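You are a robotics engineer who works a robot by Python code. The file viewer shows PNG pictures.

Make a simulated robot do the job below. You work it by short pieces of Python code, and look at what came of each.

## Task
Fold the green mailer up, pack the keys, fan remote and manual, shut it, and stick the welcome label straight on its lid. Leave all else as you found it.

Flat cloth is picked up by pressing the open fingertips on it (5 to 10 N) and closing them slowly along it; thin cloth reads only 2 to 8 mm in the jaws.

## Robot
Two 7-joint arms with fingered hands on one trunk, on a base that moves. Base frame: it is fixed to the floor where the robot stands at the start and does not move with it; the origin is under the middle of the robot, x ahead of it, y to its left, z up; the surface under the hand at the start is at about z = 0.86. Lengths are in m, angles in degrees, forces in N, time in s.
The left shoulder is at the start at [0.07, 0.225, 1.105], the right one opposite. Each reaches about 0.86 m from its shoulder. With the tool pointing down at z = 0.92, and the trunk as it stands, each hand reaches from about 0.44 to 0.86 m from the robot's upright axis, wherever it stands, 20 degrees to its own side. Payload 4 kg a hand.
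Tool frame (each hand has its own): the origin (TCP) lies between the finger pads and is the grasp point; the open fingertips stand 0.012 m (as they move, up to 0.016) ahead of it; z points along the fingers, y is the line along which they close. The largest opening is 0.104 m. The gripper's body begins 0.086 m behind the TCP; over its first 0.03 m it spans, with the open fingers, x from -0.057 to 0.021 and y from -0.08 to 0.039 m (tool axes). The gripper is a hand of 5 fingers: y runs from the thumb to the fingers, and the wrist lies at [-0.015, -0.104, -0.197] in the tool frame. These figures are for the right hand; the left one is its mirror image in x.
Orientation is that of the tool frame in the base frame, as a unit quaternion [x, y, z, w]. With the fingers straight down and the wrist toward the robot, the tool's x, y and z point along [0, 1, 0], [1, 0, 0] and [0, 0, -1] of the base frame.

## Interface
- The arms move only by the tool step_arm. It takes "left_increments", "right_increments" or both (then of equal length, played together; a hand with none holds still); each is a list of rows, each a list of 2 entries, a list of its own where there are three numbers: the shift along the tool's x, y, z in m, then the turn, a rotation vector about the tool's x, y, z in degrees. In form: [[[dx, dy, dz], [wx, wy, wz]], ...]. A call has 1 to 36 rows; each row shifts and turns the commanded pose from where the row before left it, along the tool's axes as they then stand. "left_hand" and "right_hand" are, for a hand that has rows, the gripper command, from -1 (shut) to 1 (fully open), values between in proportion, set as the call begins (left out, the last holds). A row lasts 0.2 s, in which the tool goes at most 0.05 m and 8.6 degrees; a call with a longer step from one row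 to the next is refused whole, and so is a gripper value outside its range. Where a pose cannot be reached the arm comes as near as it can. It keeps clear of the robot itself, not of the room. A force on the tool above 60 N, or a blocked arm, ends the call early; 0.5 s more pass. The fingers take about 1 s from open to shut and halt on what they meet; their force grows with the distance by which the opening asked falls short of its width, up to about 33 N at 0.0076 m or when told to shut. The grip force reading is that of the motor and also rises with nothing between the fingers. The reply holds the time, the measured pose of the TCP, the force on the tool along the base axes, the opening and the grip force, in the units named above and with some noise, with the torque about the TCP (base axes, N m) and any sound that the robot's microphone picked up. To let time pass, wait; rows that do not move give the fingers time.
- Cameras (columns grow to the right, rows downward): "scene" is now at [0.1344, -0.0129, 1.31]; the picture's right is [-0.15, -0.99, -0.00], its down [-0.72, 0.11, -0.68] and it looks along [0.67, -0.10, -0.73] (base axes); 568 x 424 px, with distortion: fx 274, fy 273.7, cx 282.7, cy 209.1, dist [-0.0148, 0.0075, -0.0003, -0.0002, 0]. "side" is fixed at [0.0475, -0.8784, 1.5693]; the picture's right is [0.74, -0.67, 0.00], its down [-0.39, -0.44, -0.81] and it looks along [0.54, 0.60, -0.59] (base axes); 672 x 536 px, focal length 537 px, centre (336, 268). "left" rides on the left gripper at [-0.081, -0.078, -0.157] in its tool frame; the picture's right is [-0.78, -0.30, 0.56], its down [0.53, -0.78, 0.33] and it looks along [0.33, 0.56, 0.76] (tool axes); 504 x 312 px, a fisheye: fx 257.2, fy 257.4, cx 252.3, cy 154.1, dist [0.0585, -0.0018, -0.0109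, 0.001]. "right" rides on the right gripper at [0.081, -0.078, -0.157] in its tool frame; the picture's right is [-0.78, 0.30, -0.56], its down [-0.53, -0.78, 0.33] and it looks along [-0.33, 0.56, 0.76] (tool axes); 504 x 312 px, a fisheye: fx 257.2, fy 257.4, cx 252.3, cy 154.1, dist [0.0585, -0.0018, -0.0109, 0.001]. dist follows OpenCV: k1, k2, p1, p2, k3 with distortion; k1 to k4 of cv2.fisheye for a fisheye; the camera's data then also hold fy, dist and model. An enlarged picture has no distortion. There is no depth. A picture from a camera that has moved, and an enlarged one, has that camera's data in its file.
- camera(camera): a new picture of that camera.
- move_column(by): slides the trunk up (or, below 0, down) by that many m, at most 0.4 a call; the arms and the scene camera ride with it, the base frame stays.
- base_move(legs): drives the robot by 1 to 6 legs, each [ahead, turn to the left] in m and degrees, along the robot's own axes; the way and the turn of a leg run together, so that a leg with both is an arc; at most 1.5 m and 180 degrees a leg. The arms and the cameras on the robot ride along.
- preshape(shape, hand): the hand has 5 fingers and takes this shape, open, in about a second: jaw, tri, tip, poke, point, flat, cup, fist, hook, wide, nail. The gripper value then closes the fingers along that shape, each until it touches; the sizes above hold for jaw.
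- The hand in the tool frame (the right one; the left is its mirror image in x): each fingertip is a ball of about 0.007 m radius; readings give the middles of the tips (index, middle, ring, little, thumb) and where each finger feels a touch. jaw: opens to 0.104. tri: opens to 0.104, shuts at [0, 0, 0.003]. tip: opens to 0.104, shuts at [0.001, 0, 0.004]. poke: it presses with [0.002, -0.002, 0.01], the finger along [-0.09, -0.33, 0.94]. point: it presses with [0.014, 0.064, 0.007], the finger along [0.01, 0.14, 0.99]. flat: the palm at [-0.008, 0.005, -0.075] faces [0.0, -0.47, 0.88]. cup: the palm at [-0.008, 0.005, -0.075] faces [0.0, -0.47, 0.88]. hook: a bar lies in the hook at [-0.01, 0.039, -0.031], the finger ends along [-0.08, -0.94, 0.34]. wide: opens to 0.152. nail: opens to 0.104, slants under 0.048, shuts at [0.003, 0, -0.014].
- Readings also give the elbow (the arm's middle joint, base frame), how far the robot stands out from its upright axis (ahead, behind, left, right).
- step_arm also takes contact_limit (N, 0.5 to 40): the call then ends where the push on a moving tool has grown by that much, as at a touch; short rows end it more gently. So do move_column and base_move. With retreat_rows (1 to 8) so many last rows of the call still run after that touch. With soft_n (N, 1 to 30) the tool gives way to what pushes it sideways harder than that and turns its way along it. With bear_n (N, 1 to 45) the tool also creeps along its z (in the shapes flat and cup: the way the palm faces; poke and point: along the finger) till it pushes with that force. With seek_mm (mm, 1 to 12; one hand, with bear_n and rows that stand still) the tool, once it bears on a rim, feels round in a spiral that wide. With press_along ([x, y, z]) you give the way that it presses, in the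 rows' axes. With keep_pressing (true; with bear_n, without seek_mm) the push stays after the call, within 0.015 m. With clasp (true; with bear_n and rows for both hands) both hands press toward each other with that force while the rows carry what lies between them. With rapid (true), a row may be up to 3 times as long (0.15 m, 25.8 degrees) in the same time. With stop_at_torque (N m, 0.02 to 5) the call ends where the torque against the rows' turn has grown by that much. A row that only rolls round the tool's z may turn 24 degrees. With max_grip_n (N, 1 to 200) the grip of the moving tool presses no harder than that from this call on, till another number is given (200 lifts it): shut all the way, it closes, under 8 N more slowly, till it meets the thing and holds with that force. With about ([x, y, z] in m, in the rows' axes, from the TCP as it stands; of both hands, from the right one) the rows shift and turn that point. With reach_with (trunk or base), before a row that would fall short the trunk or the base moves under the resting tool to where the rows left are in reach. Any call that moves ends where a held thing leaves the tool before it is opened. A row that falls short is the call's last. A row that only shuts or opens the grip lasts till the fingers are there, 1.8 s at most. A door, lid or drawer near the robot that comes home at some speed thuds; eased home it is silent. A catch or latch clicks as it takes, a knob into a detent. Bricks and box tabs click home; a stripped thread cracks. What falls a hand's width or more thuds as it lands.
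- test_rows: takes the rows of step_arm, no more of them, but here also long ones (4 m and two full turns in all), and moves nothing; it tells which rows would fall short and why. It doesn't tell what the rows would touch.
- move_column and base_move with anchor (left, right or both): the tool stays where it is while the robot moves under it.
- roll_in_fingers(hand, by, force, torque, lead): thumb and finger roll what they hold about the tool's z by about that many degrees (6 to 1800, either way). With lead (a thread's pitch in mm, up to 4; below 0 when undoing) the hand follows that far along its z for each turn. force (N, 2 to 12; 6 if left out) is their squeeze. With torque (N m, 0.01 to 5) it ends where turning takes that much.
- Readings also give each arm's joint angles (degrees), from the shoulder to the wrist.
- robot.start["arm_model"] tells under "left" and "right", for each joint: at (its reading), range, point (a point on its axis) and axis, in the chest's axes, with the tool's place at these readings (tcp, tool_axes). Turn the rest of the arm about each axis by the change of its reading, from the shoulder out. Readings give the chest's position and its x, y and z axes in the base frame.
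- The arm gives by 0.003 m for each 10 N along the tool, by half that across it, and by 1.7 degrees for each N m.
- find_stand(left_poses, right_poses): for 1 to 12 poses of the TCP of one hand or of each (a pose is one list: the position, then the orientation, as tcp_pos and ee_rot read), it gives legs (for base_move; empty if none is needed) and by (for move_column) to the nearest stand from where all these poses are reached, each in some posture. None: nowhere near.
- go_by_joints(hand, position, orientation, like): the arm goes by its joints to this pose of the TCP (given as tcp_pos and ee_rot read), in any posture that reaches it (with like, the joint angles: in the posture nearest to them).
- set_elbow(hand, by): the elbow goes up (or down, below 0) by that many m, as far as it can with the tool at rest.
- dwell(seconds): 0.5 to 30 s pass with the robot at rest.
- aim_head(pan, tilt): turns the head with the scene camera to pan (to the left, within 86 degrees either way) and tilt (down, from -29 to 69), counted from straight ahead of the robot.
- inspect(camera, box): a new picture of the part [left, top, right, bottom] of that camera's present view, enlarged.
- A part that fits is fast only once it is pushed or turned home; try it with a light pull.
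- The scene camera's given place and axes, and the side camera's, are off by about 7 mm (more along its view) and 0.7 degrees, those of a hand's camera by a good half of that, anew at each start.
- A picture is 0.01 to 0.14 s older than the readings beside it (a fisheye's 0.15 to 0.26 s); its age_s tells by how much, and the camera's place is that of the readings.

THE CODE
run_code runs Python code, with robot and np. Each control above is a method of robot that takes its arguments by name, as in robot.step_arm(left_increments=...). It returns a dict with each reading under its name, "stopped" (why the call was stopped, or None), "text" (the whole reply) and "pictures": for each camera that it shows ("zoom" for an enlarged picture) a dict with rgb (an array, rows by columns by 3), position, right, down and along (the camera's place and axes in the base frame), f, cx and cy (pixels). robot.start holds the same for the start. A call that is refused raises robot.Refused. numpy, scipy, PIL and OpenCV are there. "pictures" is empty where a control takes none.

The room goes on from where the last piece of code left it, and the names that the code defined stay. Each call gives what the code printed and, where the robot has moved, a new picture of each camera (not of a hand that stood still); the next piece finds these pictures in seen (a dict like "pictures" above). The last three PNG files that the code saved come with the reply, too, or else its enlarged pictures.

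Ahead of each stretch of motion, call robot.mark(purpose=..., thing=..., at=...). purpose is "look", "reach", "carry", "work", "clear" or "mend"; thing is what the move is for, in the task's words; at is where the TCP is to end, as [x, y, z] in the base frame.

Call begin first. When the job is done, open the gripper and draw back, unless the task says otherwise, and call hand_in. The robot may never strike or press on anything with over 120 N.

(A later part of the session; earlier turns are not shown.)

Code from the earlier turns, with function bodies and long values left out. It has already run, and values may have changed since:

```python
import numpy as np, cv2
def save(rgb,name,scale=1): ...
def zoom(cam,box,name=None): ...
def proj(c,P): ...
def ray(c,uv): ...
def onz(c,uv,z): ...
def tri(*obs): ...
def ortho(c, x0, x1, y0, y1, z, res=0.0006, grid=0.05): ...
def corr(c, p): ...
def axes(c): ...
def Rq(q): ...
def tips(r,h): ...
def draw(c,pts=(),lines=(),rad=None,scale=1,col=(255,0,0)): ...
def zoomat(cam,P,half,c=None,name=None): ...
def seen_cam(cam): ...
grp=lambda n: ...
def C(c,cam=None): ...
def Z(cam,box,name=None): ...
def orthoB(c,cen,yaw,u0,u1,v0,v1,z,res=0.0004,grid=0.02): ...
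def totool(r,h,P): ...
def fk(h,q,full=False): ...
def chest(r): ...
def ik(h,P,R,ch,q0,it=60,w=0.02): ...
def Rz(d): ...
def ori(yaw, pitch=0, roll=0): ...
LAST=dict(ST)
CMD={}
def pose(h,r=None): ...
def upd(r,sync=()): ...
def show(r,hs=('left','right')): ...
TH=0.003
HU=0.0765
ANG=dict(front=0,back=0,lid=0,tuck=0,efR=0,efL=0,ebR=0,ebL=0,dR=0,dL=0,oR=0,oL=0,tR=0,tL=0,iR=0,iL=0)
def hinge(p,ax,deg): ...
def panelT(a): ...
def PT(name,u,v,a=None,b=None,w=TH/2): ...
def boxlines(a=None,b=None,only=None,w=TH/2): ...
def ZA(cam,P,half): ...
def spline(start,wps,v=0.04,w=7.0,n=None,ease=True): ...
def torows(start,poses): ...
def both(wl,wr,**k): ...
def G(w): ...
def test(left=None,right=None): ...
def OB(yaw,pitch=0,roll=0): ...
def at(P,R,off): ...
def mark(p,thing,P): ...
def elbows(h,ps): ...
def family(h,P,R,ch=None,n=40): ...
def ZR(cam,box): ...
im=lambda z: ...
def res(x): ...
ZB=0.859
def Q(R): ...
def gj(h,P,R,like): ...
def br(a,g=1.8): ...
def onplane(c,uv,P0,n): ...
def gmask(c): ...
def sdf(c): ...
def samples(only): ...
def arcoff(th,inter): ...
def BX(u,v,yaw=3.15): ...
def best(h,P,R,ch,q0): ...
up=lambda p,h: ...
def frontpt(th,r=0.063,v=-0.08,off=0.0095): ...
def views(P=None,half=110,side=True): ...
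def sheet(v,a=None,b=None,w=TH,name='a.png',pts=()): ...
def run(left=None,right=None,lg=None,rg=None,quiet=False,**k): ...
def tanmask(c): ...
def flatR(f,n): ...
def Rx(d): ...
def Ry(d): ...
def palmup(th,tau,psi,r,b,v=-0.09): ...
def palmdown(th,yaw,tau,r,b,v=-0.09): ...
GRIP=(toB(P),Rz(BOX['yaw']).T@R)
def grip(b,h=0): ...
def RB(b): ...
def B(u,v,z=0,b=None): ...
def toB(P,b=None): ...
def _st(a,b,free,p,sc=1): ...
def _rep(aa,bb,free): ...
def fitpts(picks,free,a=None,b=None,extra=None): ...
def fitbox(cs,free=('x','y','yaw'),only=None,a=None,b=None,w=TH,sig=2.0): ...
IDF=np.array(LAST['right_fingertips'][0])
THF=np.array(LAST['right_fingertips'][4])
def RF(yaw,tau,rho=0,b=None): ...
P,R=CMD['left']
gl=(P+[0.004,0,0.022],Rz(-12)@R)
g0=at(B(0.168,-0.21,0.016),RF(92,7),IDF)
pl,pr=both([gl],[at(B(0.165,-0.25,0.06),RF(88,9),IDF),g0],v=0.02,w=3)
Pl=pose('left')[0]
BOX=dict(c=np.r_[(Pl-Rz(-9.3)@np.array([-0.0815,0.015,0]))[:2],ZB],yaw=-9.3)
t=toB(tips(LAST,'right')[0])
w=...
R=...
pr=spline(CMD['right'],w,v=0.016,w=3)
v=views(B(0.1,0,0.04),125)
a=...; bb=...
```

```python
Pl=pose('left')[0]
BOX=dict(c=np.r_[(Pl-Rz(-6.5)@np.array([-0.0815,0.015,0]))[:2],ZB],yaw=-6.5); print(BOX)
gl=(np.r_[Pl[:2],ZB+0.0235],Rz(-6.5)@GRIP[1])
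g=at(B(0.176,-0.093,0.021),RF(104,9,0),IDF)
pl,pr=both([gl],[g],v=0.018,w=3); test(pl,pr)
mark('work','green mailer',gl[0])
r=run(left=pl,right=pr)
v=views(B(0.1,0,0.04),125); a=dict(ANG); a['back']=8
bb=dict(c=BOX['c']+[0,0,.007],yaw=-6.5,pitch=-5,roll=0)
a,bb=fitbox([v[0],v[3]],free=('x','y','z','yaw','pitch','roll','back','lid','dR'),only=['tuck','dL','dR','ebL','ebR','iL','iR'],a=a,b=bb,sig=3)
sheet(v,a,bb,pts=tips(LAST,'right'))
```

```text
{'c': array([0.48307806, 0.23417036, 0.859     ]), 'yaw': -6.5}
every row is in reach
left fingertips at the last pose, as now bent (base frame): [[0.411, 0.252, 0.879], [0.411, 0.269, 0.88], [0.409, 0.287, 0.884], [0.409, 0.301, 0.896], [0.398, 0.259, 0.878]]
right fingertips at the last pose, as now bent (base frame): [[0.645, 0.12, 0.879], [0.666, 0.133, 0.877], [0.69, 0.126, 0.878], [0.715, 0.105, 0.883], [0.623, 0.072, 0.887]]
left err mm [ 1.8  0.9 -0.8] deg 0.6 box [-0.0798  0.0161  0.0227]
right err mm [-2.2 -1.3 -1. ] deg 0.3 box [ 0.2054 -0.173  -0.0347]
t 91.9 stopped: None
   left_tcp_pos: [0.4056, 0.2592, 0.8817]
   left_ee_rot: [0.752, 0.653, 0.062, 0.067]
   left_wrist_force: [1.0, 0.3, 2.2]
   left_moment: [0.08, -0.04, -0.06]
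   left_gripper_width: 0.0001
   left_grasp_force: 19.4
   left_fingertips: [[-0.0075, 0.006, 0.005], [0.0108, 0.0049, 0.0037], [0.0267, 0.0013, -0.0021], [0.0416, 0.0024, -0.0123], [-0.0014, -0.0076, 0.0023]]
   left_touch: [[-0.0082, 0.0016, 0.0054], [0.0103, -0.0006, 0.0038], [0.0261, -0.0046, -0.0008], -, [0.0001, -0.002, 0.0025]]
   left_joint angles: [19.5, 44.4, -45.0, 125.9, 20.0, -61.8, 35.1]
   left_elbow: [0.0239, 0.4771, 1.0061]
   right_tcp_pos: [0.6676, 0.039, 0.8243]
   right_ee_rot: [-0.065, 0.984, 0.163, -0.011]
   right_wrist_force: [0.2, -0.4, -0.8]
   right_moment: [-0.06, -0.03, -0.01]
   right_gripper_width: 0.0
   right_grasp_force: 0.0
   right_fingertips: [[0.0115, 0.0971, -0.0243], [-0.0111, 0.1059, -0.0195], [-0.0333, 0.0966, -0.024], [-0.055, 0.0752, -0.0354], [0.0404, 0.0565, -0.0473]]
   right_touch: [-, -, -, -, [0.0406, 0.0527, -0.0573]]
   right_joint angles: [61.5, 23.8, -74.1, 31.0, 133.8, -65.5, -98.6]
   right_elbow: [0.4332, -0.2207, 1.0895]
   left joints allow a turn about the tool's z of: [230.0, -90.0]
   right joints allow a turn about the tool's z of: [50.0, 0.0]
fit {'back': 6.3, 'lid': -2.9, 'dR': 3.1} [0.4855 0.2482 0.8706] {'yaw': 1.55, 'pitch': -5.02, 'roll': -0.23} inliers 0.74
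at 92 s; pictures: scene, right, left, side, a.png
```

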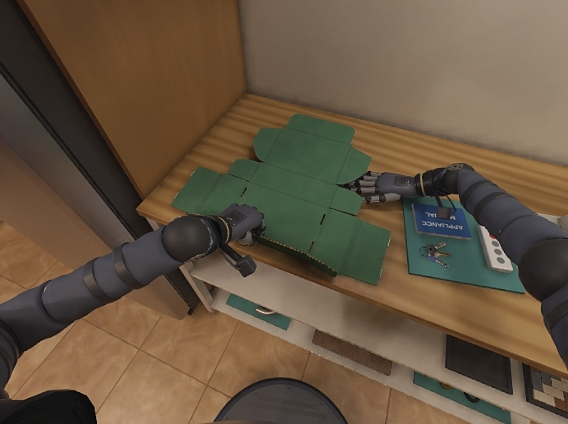

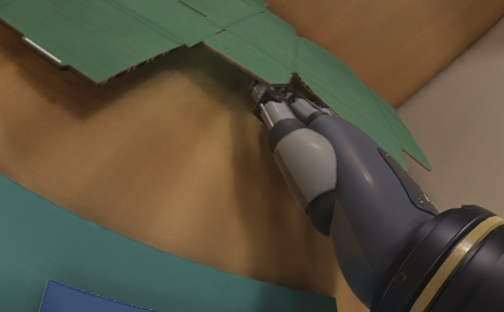

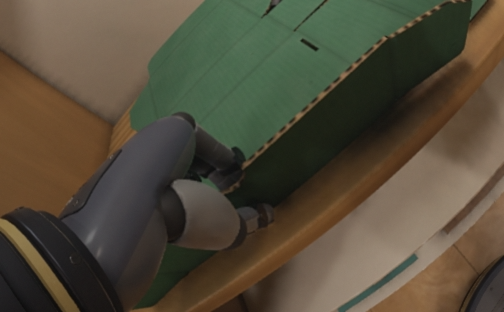

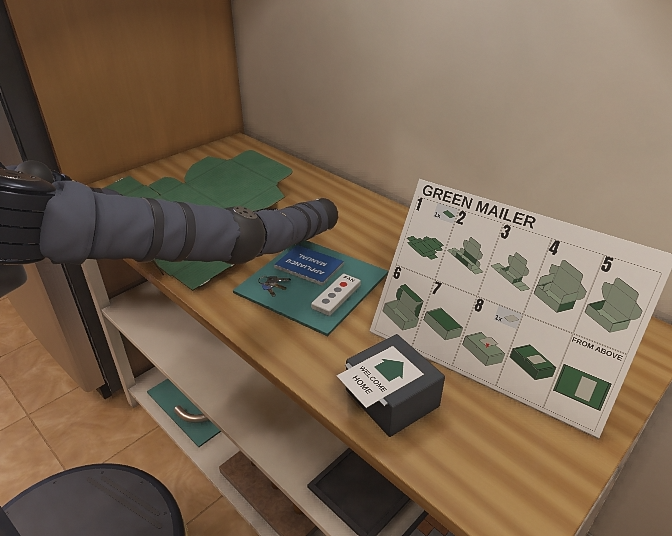

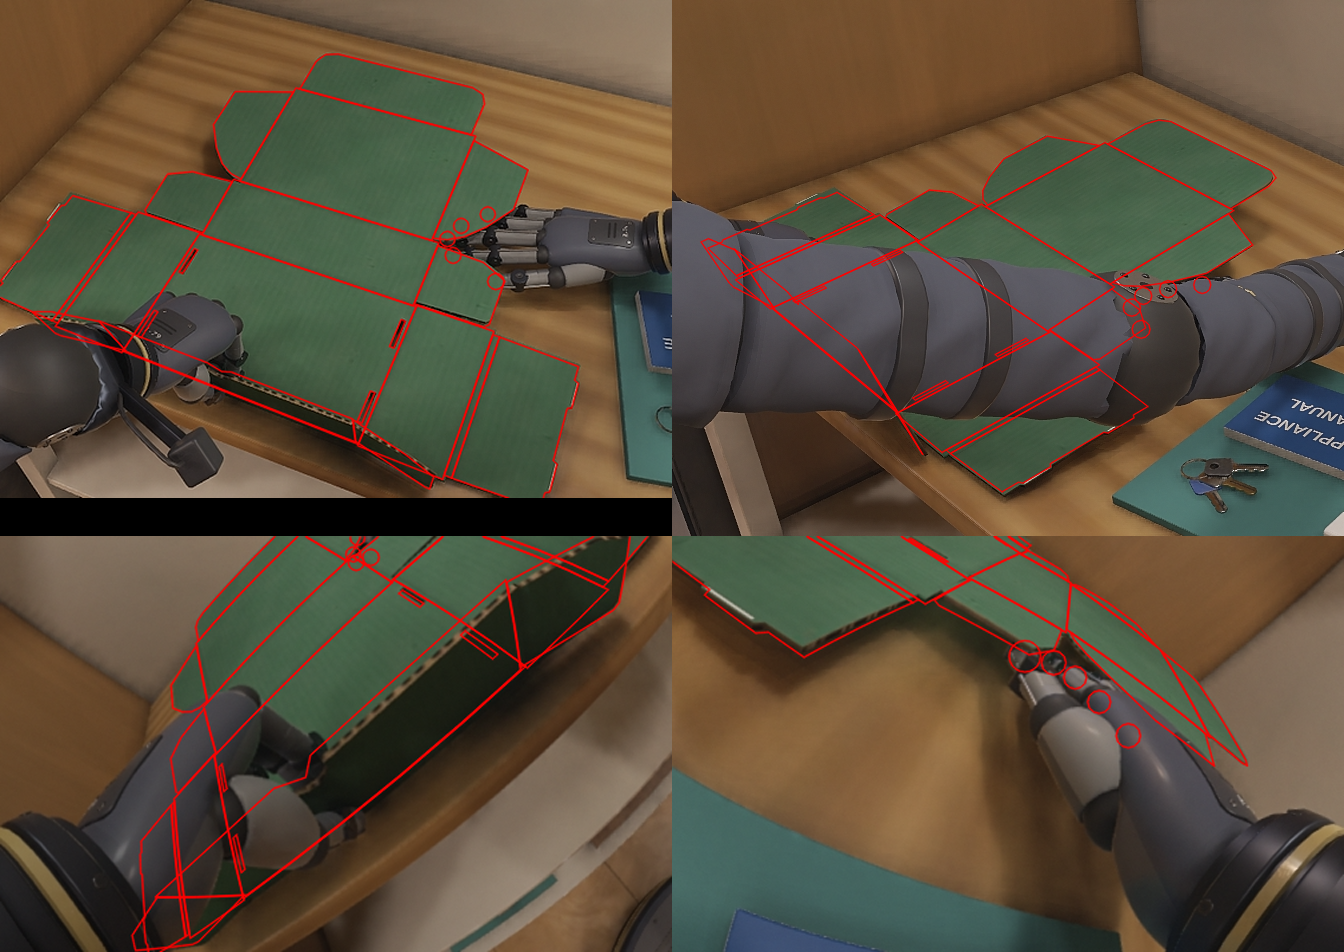

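```python
BOX=dict(c=np.r_[bb['c'][:2],ZB],yaw=bb['yaw'])
print(np.round(toB(pose('left')[0]),4)); 
gl=(B(-0.0645,0.013,0.021),OB(0,1.5))
pl=[CMD['left']]+spline(CMD['left'],[gl],n=3,ease=False)
r=run(left=pl,lg=G(0.036),quiet=True); print(np.round(toB(tips(LAST,'left')),4),LAST['left_wrist_force'])
r=run(left=[CMD['left']]*5,bear_n=25,keep_pressing=True)
print(np.round(toB(tips(LAST,'left')),4))
v=views(B(0.1,0,0.04),125); a=dict(ANG); a['back']=20
a,BOX=fitbox([v[0],v[3]],free=('x','y','yaw','back','lid','dR','ebR'),only=['tuck','dL','dR','ebL','ebR','iL','iR'],a=a,sig=3)
sheet(v,a,pts=tips(LAST,'right')); print(np.round(toB(tips(LAST,'right')),4),LAST['right_wrist_force'],LAST.get('right_touch'))
```

```text
[-0.0795  0.0132  0.0227]
[[-0.0404  0.0072  0.0177]
 [-0.0403  0.0244  0.0187]
 [-0.0398  0.0412  0.0233]
 [-0.0379  0.0554  0.0353]
 [-0.0908  0.0135  0.0188]] [-0.3, -0.5, 0.8]
left err mm [ 3.   0.7 -5.6] deg 2.3 box [-0.0615  0.0136  0.0154]
t 95.8 stopped: None
   left_tcp_pos: [0.4236, 0.2601, 0.8744]
   left_ee_rot: [0.697, 0.716, 0.022, 0.025]
   left_wrist_force: [-1.7, 1.5, 21.6]
   left_mean force: [-0.58, 1.43, 14.59]
   left_still pressing with: 25
   left_moment: [-0.1, -0.5, 0.02]
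   left_gripper_width: 0.0358
   left_grasp_force: 0.1
   left_fingertips: [[-0.0064, 0.0229, 0.0037], [0.0109, 0.0249, 0.0034], [0.0282, 0.0256, -0.0004], [0.0424, 0.0279, -0.0124], [0.0005, -0.0255, 0.0024]]
   left_touch: [[-0.0084, 0.0237, 0.011], [0.009, 0.0225, 0.0113], -, -, -]
   left_joint angles: [24.1, 36.4, -45.5, 120.4, 18.9, -74.6, 39.9]
   left_elbow: [0.061, 0.4482, 0.9851]
   left joints allow a turn about the tool's z of: [220.0, -80.0]
[[-0.0384  0.0072  0.0133]
 [-0.0365  0.0245  0.0136]
 [-0.036   0.0418  0.0174]
 [-0.0345  0.056   0.0294]
 [-0.0868  0.0141  0.0113]]
fit {'back': 17.0, 'lid': -4.1, 'dR': 10.7, 'ebR': 62.3} [0.4912 0.2523 0.859 ] {'yaw': 1.86} inliers 0.7
[[ 0.1488 -0.1354  0.0188]
 [ 0.1691 -0.1238  0.0151]
 [ 0.193  -0.1294  0.0184]
 [ 0.2174 -0.1529  0.0225]
 [ 0.124  -0.185   0.0271]] [-0.4, -1.1, -3.6] [None, [-0.0109, 0.0918, -0.0449], None, None, [0.0432, 0.0604, -0.0528]]
at 96 s; pictures: scene, left, side, a.png
```

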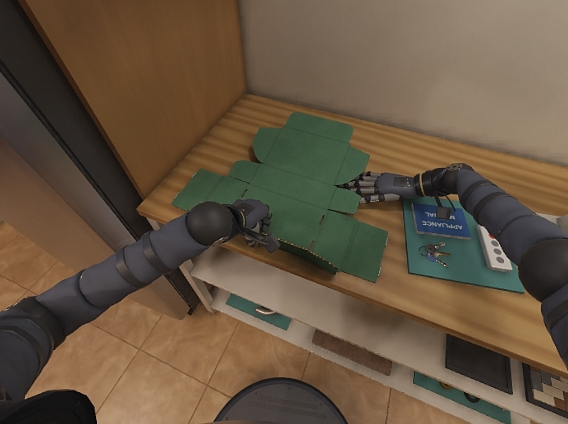

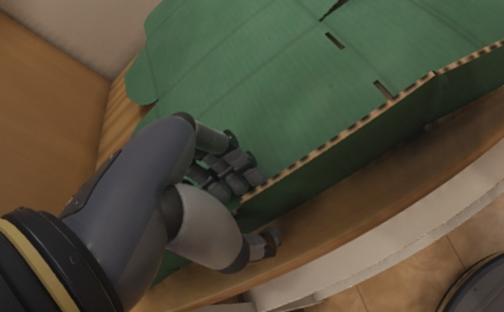

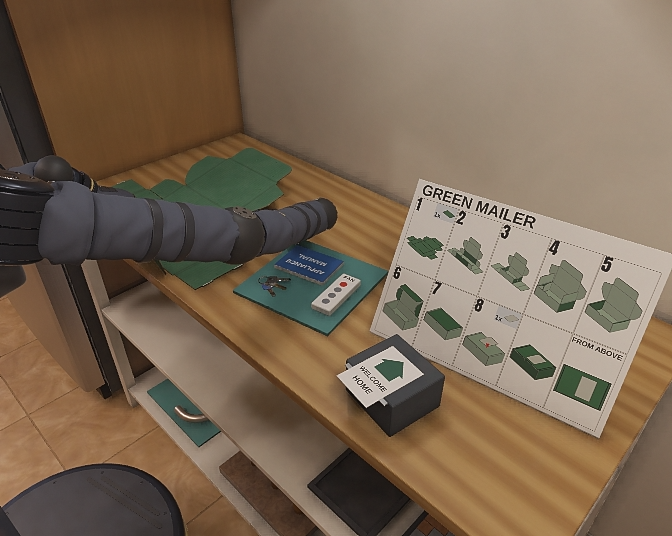

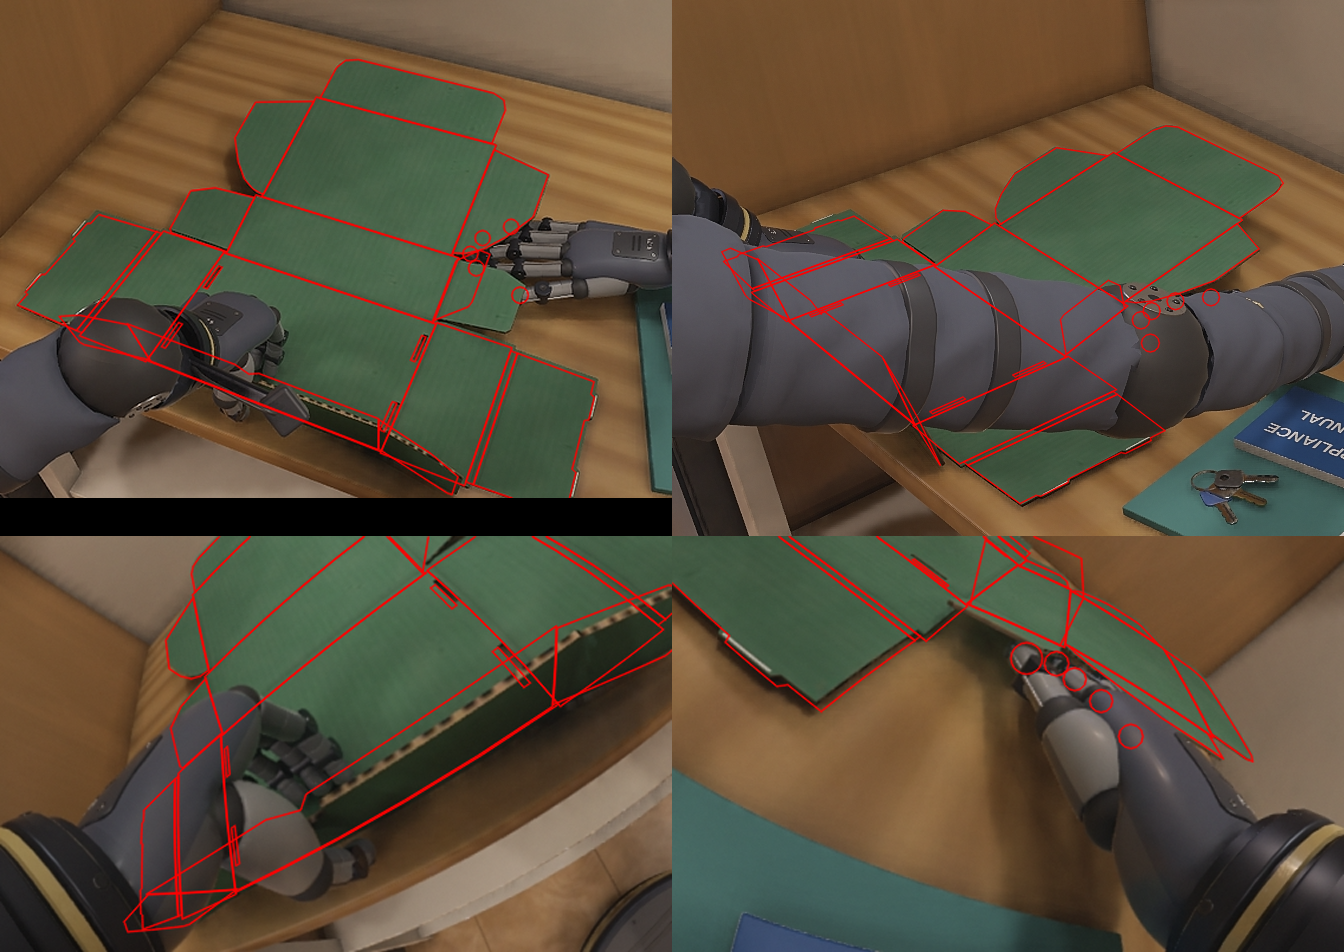

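```python
r=run(left=[CMD['left']]*2,bear_n=30,keep_pressing=True,quiet=True); print(LAST['left_wrist_force'],np.round(toB(tips(LAST,'left')),4)[[0,1,4]])
def backpose(th,yaw,tau,v=-0.098,rlim=(0.068,0.112)):
    R=RF(yaw,tau); t=np.radians(th); er=np.array([np.cos(t),0,np.sin(t)]); no=np.array([np.sin(t),0,-np.cos(t)])
    dth=RB(BOX).T@R@(THF-IDF); r_=np.clip(0.089-dth@er,*rlim)
    p=np.array([HU,v,TH/2])+er*r_+no*0.0095
    return at(B(*p),R,IDF)
seq=[(17,95,8),(30,97,8),(45,101,9),(60,107,11),(75,112,13),(90,115,14)]
w=[backpose(*s) for s in seq]
for (p,R),s in zip(w,seq): print(s,np.round(toB(p+R@IDF),3),np.round(toB(p+R@THF),3))
CMD['right']=(pose('right')[0]+[0,0,0.001],pose('right')[1])
pr=spline(CMD['right'],w,v=0.016,w=4); print(len(pr)); test(right=pr)
```

```text
[-2.7, 2.7, 30.4] [[-0.044   0.0035  0.0131]
 [-0.0424  0.0208  0.0118]
 [-0.0923  0.0106  0.0109]]
(17, 95, 8) [ 0.185 -0.098  0.025] [ 0.16  -0.146  0.032]
(30, 97, 8) [ 0.172 -0.098  0.046] [ 0.149 -0.147  0.053]
(45, 101, 9) [ 0.152 -0.098  0.063] [ 0.132 -0.149  0.072]
(60, 107, 11) [ 0.128 -0.098  0.072] [ 0.114 -0.15   0.083]
(75, 112, 13) [ 0.106 -0.098  0.077] [ 0.097 -0.151  0.088]
(90, 115, 14) [ 0.086 -0.098  0.078] [ 0.079 -0.151  0.091]
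13
right hand would fall short: row 2, 3, 4 (row 2: the arm is stretched; short by 0.009 m and 0.0 degrees; another posture of the arm reaches the last pose; with reach_with the robot looks for a place from which the rows are in reach)
right fingertips at the last pose, as now bent (base frame): [[0.583, 0.157, 0.938], [0.6, 0.176, 0.934], [0.623, 0.179, 0.938], [0.654, 0.166, 0.943], [0.578, 0.104, 0.949]]
at 97 s; pictures: scene, side
```

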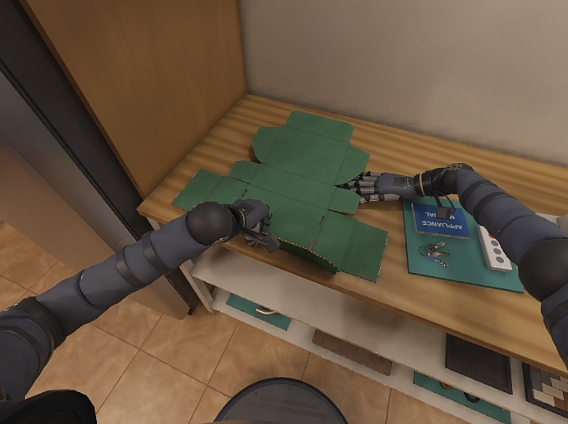

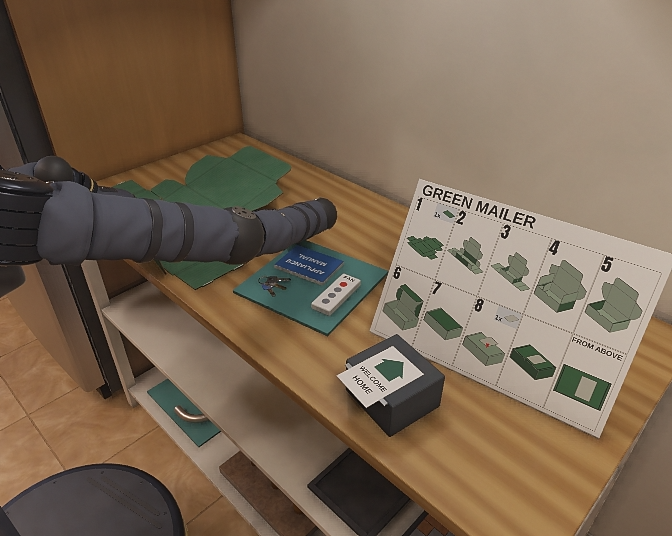

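```python
seq=[(20,87,8),(32,90,8),(46,97,9),(60,104,11),(75,111,13),(90,115,14)]
w=[backpose(*s,rlim=(0.068,0.106)) for s in seq]
pr=spline(CMD['right'],w,v=0.016,w=4); print(len(pr)); 
tx=robot.test_rows(right_increments=torows(CMD['right'],pr))['text']; print(tx)
if 'every row' in tx:
    mark('work','green mailer',w[-1][0])
    pr+=[pr[-1]]*2
    r=run(right=pr); print(LAST['left_wrist_force'],np.round(toB(tips(LAST,'left')),4)[[0,1,4]])
    v=views(B(0.05,0,0.1),140); a=dict(ANG); a['back']=90
    a,BOX=fitbox([v[0],v[3]],free=('x','y','yaw','back','lid'),only=['tuck','dL','dR','ebL','iL','iR'],a=a,sig=3)
    sheet(v,a,pts=tips(LAST,'right'))
```

```text
14
every row is in reach
right fingertips at the last pose, as now bent (base frame): [[0.583, 0.157, 0.938], [0.599, 0.176, 0.934], [0.623, 0.178, 0.937], [0.654, 0.166, 0.943], [0.577, 0.104, 0.949]]
right err mm [ 3.4 -2.2  0.8] deg 0.9 box [ 0.137  -0.1754  0.0317]
t 100.5 stopped: None
   right_tcp_pos: [0.6338, 0.0815, 0.8907]
   right_ee_rot: [-0.228, 0.965, 0.127, -0.028]
   right_wrist_force: [6.0, -6.5, -2.6]
   right_mean force: [5.4, -6.67, -2.86]
   right_moment: [0.18, 0.11, 0.0]
   right_gripper_width: 0.0
   right_grasp_force: 0.0
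   right_fingertips: [[0.012, 0.0962, -0.0239], [-0.0095, 0.1054, -0.0196], [-0.0331, 0.0984, -0.0234], [-0.055, 0.0752, -0.0354], [0.0402, 0.0558, -0.0461]]
   right_touch: [[0.0153, 0.0985, -0.0269], -, -, -, -]
   right_joint angles: [70.1, 19.2, -78.6, 33.5, 128.9, -77.9, -97.3]
   right_elbow: [0.4498, -0.186, 1.129]
   right joints allow a turn about the tool's z of: [60.0, -10.0]
[0.3, 5.2, 32.0] [[-0.046   0.0022  0.0142]
 [-0.0402  0.02    0.012 ]
 [-0.0894  0.0081  0.0112]]
fit {'back': 95.9, 'lid': -2.2} [0.4912 0.2618 0.859 ] {'yaw': 10.01} inliers 0.78
at 101 s; pictures: scene, right, side, a.png
```

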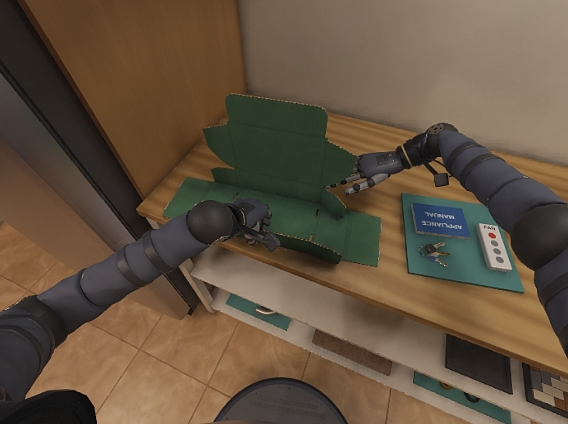

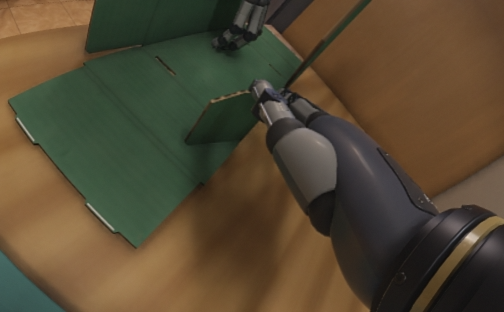

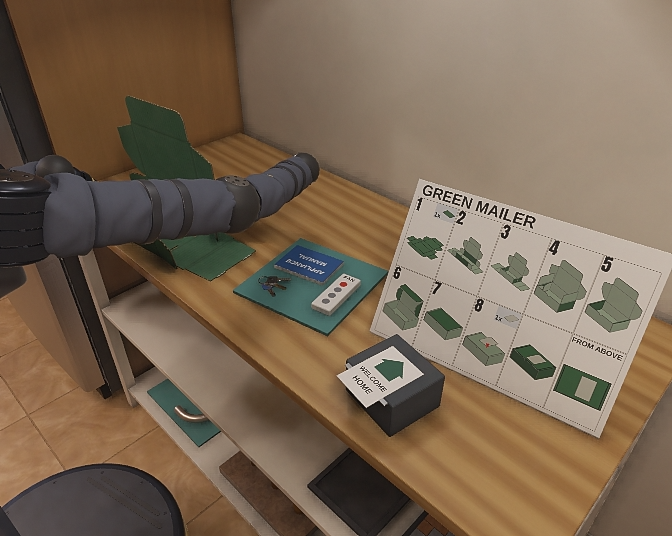

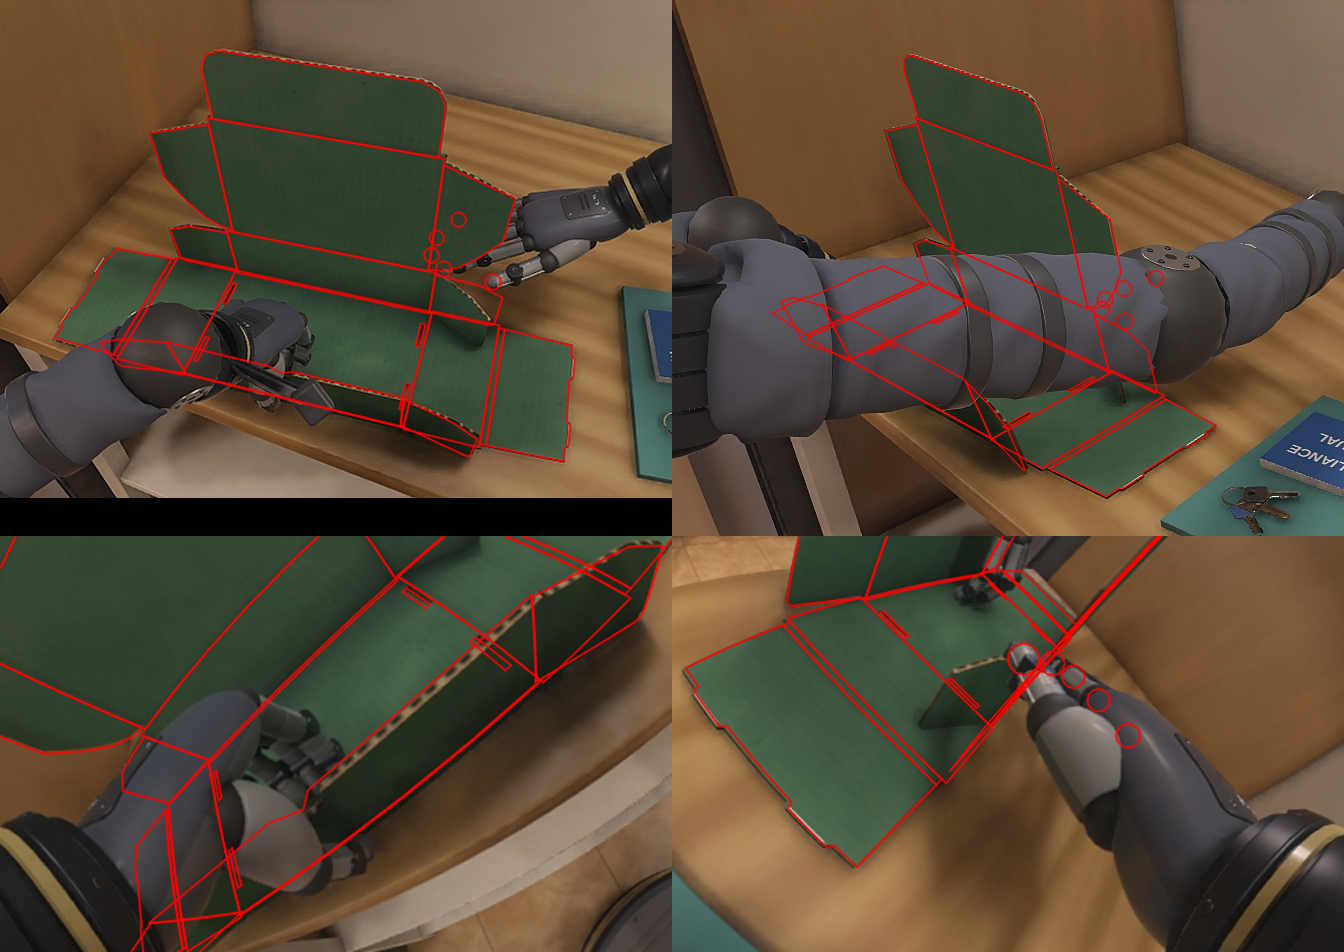

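```python
print(np.round(toB(tips(LAST,'right')),4))
ANG.update(back=94,lid=0)
t=toB(tips(LAST,'right')[0])
def backpt(th,r_,v=-0.098,off=0.0095):
    t=np.radians(th); return B(HU+r_*np.cos(t)+off*np.sin(t),v,TH/2+r_*np.sin(t)-off*np.cos(t))
w=[at(B(t[0]+0.012,t[1],t[2]-0.003),RF(103,12),IDF),at(backpt(74,0.070,-0.108),RF(96,10),IDF),at(backpt(74,0.066,-0.098),RF(90,9),IDF)]
pr=spline(CMD['right'],w,v=0.012,w=4); pr+=[pr[-1]]*2; test(right=pr)
mark('mend','green mailer',w[-1][0])
r=run(right=pr); print(LAST['left_wrist_force'],np.round(toB(tips(LAST,'left')),4)[[0,1,4]])
v=views(B(0.05,0,0.1),140); a=dict(ANG); a['back']=74
a,BOX=fitbox([v[0],v[3]],free=('x','y','yaw','back','lid'),only=['tuck','dL','dR','ebL','iL','iR'],a=a,sig=3)
sheet(v,a,pts=tips(LAST,'right')); print(np.round(toB(tips(LAST,'right')),4))
z1=ZA('scene',B(0.07,-0.15,0.05),48); save(br(draw(z1,lines=boxlines(a),scale=1.5)),'b.png')
```

```text
[[ 0.0727 -0.1226  0.0796]
 [ 0.0905 -0.1069  0.0779]
 [ 0.1153 -0.1076  0.0798]
 [ 0.1436 -0.1258  0.0855]
 [ 0.0584 -0.1735  0.0905]]
every row is in reach
right fingertips at the last pose, as now bent (base frame): [[0.613, 0.183, 0.921], [0.633, 0.198, 0.921], [0.657, 0.192, 0.922], [0.683, 0.171, 0.925], [0.592, 0.133, 0.929]]
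right err mm [0.2 1.  5.2] deg 0.9 box [ 0.1157 -0.1808  0.0128]
t 102.9 stopped: None
   right_tcp_pos: [0.6365, 0.1038, 0.8718]
   right_ee_rot: [-0.082, 0.982, 0.172, -0.015]
   right_wrist_force: [2.6, 0.7, 0.4]
   right_mean force: [2.52, -0.42, 0.25]
   right_moment: [0.02, 0.14, -0.15]
   right_gripper_width: 0.0961
   right_grasp_force: 0.1
   right_fingertips: [[0.011, 0.0973, -0.0262], [-0.01, 0.1064, -0.0204], [-0.0331, 0.0984, -0.0234], [-0.055, 0.0752, -0.0354], [0.041, 0.0556, -0.0467]]
   right_touch: [[0.0164, 0.0957, -0.0297], -, -, -, -]
   right_joint angles: [64.6, 25.6, -78.3, 46.9, 133.1, -57.6, -87.3]
   right_elbow: [0.4375, -0.2291, 1.1063]
   right joints allow a turn about the tool's z of: [40.0, -20.0]
[-1.7, 3.8, 29.6] [[-0.0401  0.0001  0.011 ]
 [-0.0434  0.0174  0.0116]
 [-0.0876  0.0124  0.0105]]
fit {'back': 80.7, 'lid': -2.2} [0.4877 0.2675 0.859 ] {'yaw': 14.92} inliers 0.75
[[ 0.0984 -0.1133  0.0705]
 [ 0.1203 -0.1048  0.0681]
 [ 0.1425 -0.1154  0.0682]
 [ 0.1619 -0.1432  0.0716]
 [ 0.0642 -0.1565  0.0757]]
at 103 s; pictures: scene, right, side, a.png, b.png
```

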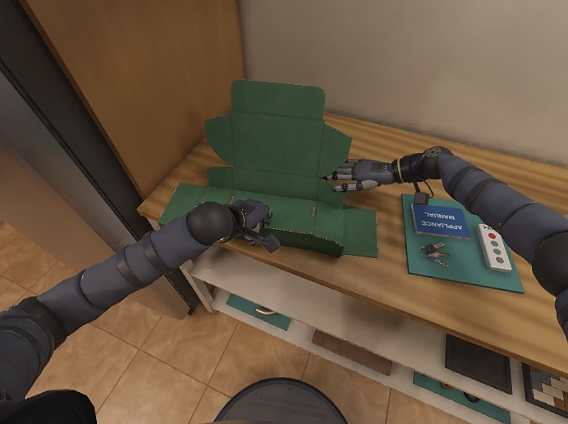

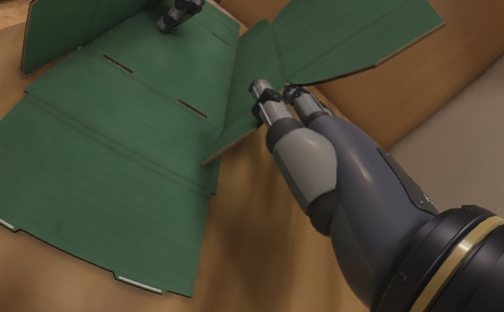

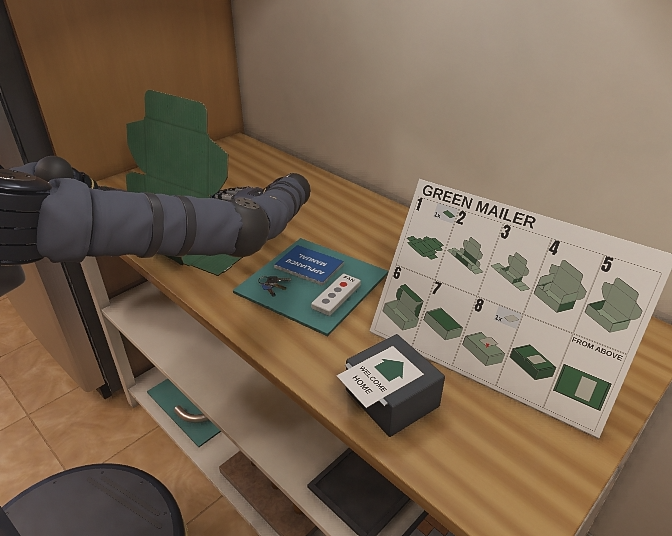

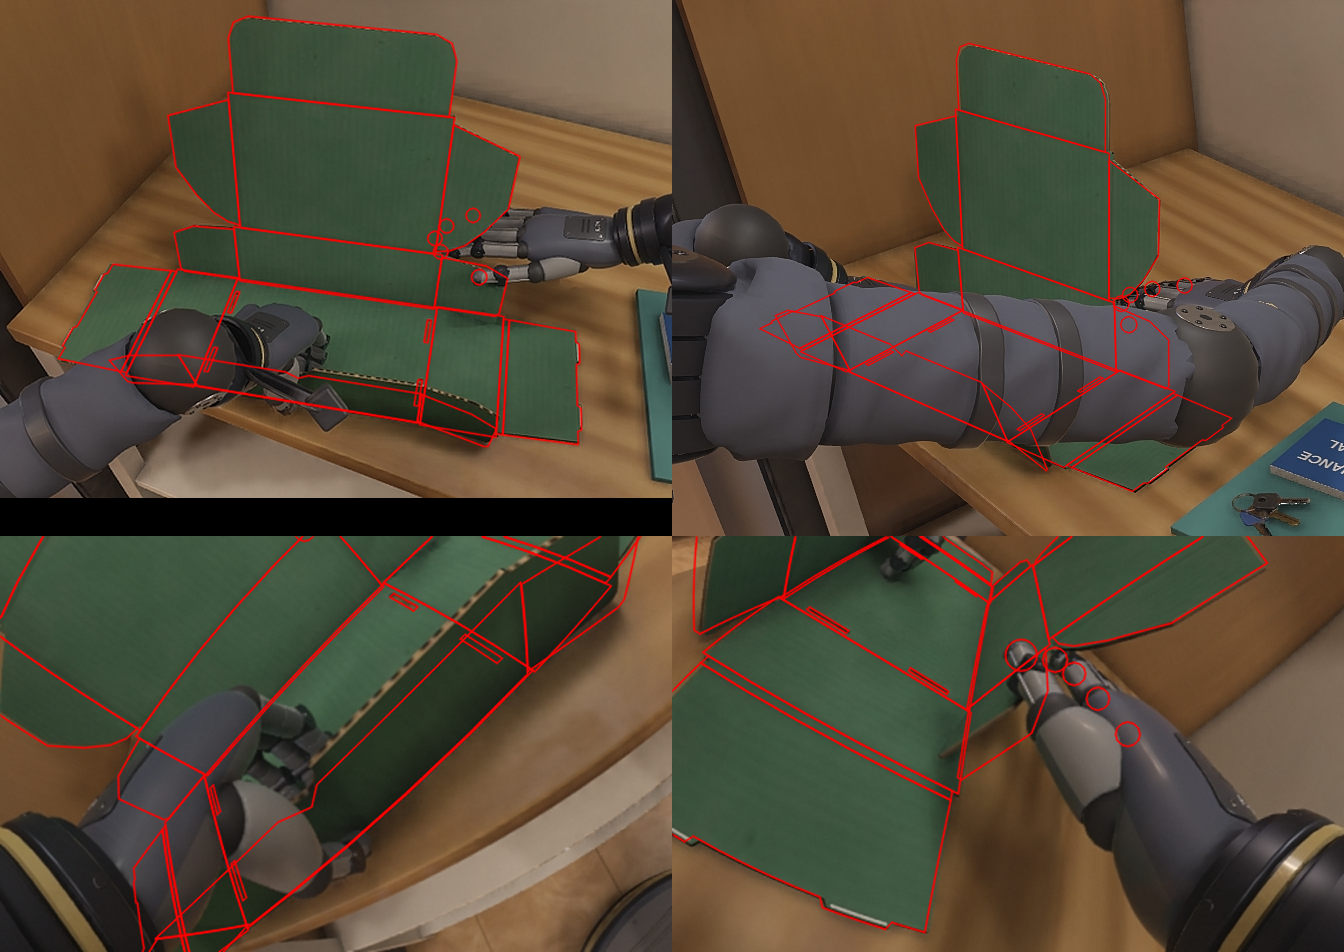

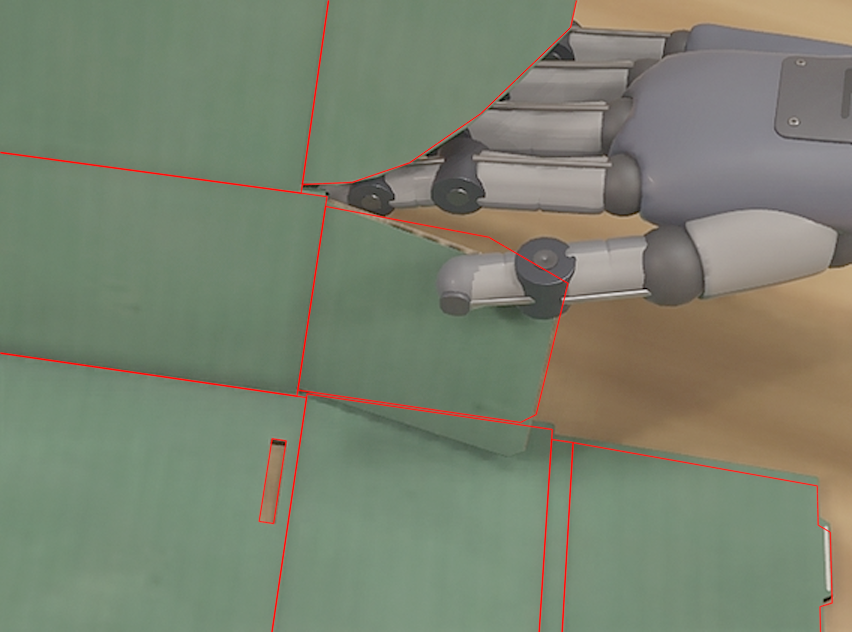

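```python
ANG.update(back=80,lid=-1,ebR=14)
CMD['right']=(pose('right')[0],pose('right')[1])
t=toB(tips(LAST,'right')[0])
w=[at(B(t[0]+0.001,t[1]+0.002,t[2]-0.002),RF(79,8),IDF),at(backpt(79,0.053,-0.108),RF(79,5),IDF)]
pr=spline(CMD['right'],w,v=0.007,w=3); pr+=[pr[-1]]*2; test(right=pr)
r=run(right=pr)
v=views(B(0.05,0,0.1),140)
a,BOX=fitbox([v[0],v[3]],free=('x','y','yaw','back','lid'),only=['tuck','dL','dR','ebL','iL','iR'],sig=3)
print(np.round(toB(tips(LAST,'right')),4))
z1=ZA('scene',B(0.07,-0.15,0.05),48); save(br(draw(z1,lines=boxlines(a),scale=1.5)),'b.png')
z2=ZA('right',B(0.07,-0.16,0.04),80); save(br(draw(z2,lines=boxlines(a),scale=1.2)),'c.png')
```

```text
every row is in reach
right fingertips at the last pose, as now bent (base frame): [[0.611, 0.187, 0.907], [0.631, 0.199, 0.904], [0.655, 0.192, 0.905], [0.678, 0.168, 0.907], [0.584, 0.139, 0.91]]
right err mm [ 2.4 -1.  -3.2] deg 0.1 box [ 0.0941 -0.1901 -0.0119]
t 105.2 stopped: None
   right_tcp_pos: [0.6276, 0.1081, 0.8471]
   right_ee_rot: [-0.034, 0.979, 0.2, -0.007]
   right_wrist_force: [2.4, -2.7, 2.4]
   right_mean force: [2.55, -1.27, 2.16]
   right_moment: [0.18, 0.25, -0.15]
   right_gripper_width: 0.0002
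   right_grasp_force: 0.2
   right_fingertips: [[0.0109, 0.096, -0.0244], [-0.01, 0.1064, -0.0204], [-0.0331, 0.0984, -0.0234], [-0.055, 0.0752, -0.0354], [0.0417, 0.0556, -0.0465]]
   right_touch: [[0.0181, 0.0572, -0.0602], -, -, -, [0.0243, 0.0268, -0.0628]]
   right_joint angles: [59.0, 28.1, -75.4, 52.8, 133.2, -49.1, -86.6]
   right_elbow: [0.4238, -0.2461, 1.0828]
   right joints allow a turn about the tool's z of: [40.0, -30.0]
fit {'back': 81.3, 'lid': -1.2} [0.4874 0.2673 0.859 ] {'yaw': 14.96} inliers 0.71
[[ 0.0986 -0.1107  0.0482]
 [ 0.1213 -0.1037  0.0486]
 [ 0.1423 -0.1165  0.0482]
 [ 0.1588 -0.1462  0.0502]
 [ 0.0596 -0.1498  0.0527]]
at 105 s; pictures: scene, right, side, b.png, c.png
```

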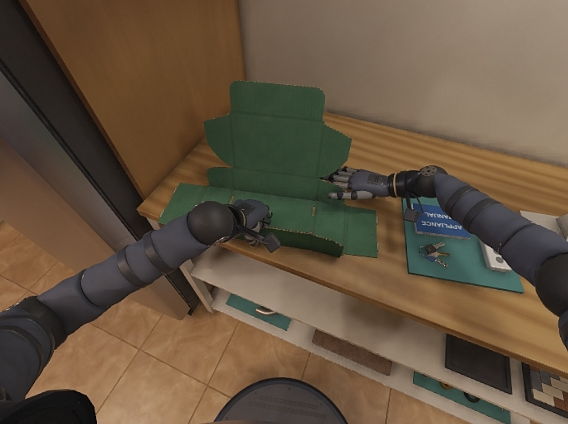

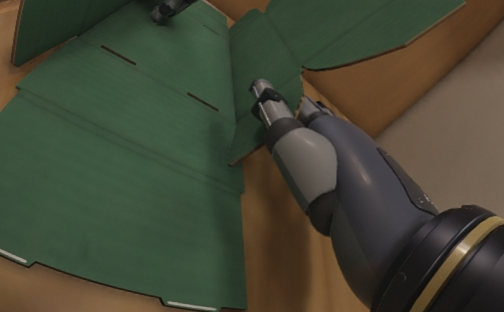

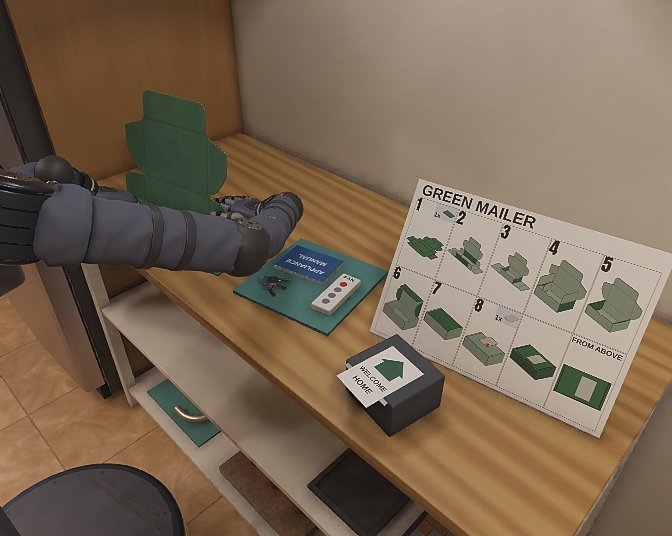

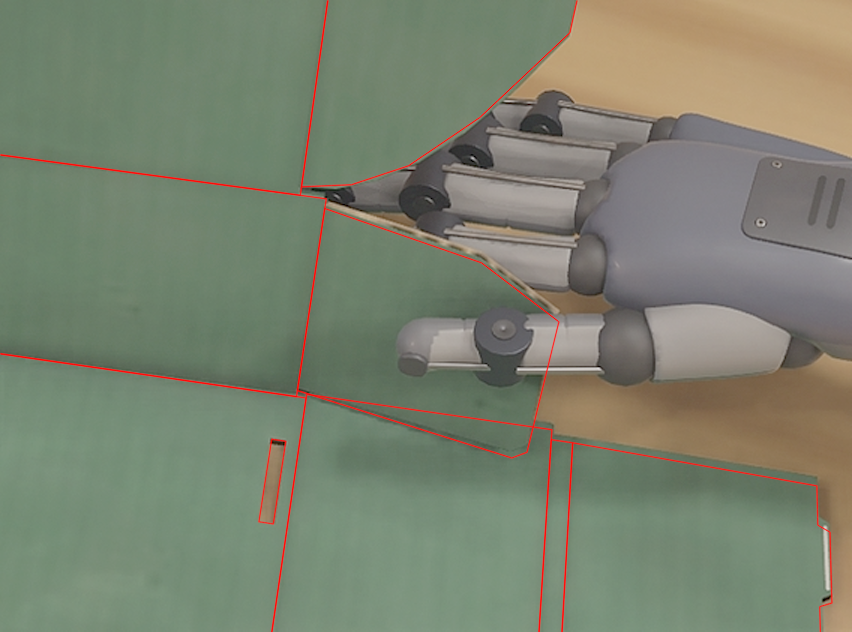

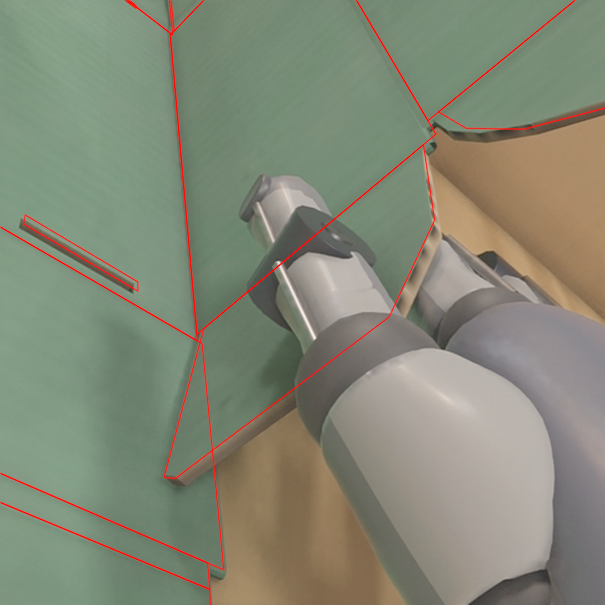

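```python
seq=[(80,86,6,0),(86,94,7,0),(96,96,7,-4),(110,96,7,-14),(124,95,8,-25),(134,95,8,-33)]
w=[at(backpt(th,0.054,-0.108),RF(y,tau,rho),IDF) for th,y,tau,rho in seq]
CMD['right']=(pose('right')[0]-np.array(LAST['right_wrist_force'])*0.0003,pose('right')[1])
pr=spline(CMD['right'],w,v=0.009,w=4); print(len(pr)); test(right=pr)
for q,e,el in elbows('right',pr)[::2]: print(np.round(q),round(e,3),np.round(el,2))
for (p,R) in w: print(np.round(toB(p+R@IDF),3),np.round(toB(p+R@THF),3),np.round(toB(p+R@np.array([.081,-.078,-.157])),3))
```

```text
16
every row is in reach
right fingertips at the last pose, as now bent (base frame): [[0.561, 0.174, 0.904], [0.573, 0.192, 0.914], [0.593, 0.192, 0.928], [0.619, 0.176, 0.943], [0.553, 0.12, 0.895]]
[ 58.  27. -71.  51. 129. -52. -86.] 0.0 [ 0.42 -0.24  1.08]
[ 59.  21. -64.  40. 123. -64. -91.] 0.0 [ 0.42 -0.21  1.08]
[  63.   12.  -59.   21.  118.  -76. -100.] 0.0 [ 0.43 -0.15  1.1 ]
[  61.   14.  -55.   29.  113.  -76. -102.] 0.0 [ 0.43 -0.17  1.09]
[  56.   18.  -51.   40.  110.  -71. -103.] 0.0 [ 0.42 -0.2   1.07]
[  52.   21.  -48.   50.  106.  -67. -104.] 0.0 [ 0.41 -0.22  1.05]
[  48.   23.  -45.   57.  103.  -63. -106.] 0.0 [ 0.4  -0.23  1.04]
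[  45.   24.  -43.   62.  101.  -61. -110.] 0.0 [ 0.39 -0.24  1.03]
[ 0.095 -0.108  0.053] [ 0.063 -0.152  0.059] [ 0.011 -0.315  0.11 ]
[ 0.09  -0.108  0.055] [ 0.064 -0.156  0.062] [ 0.035 -0.323  0.115]
[ 0.08  -0.108  0.056] [ 0.056 -0.157  0.061] [ 0.031 -0.326  0.112]
[ 0.067 -0.108  0.055] [ 0.044 -0.158  0.055] [ 0.014 -0.328  0.099]
[ 0.054 -0.108  0.052] [ 0.032 -0.158  0.047] [-0.004 -0.329  0.084]
[ 0.046 -0.108  0.047] [ 0.025 -0.158  0.039] [-0.012 -0.33   0.068]
at 105 s; pictures: scene, side
```

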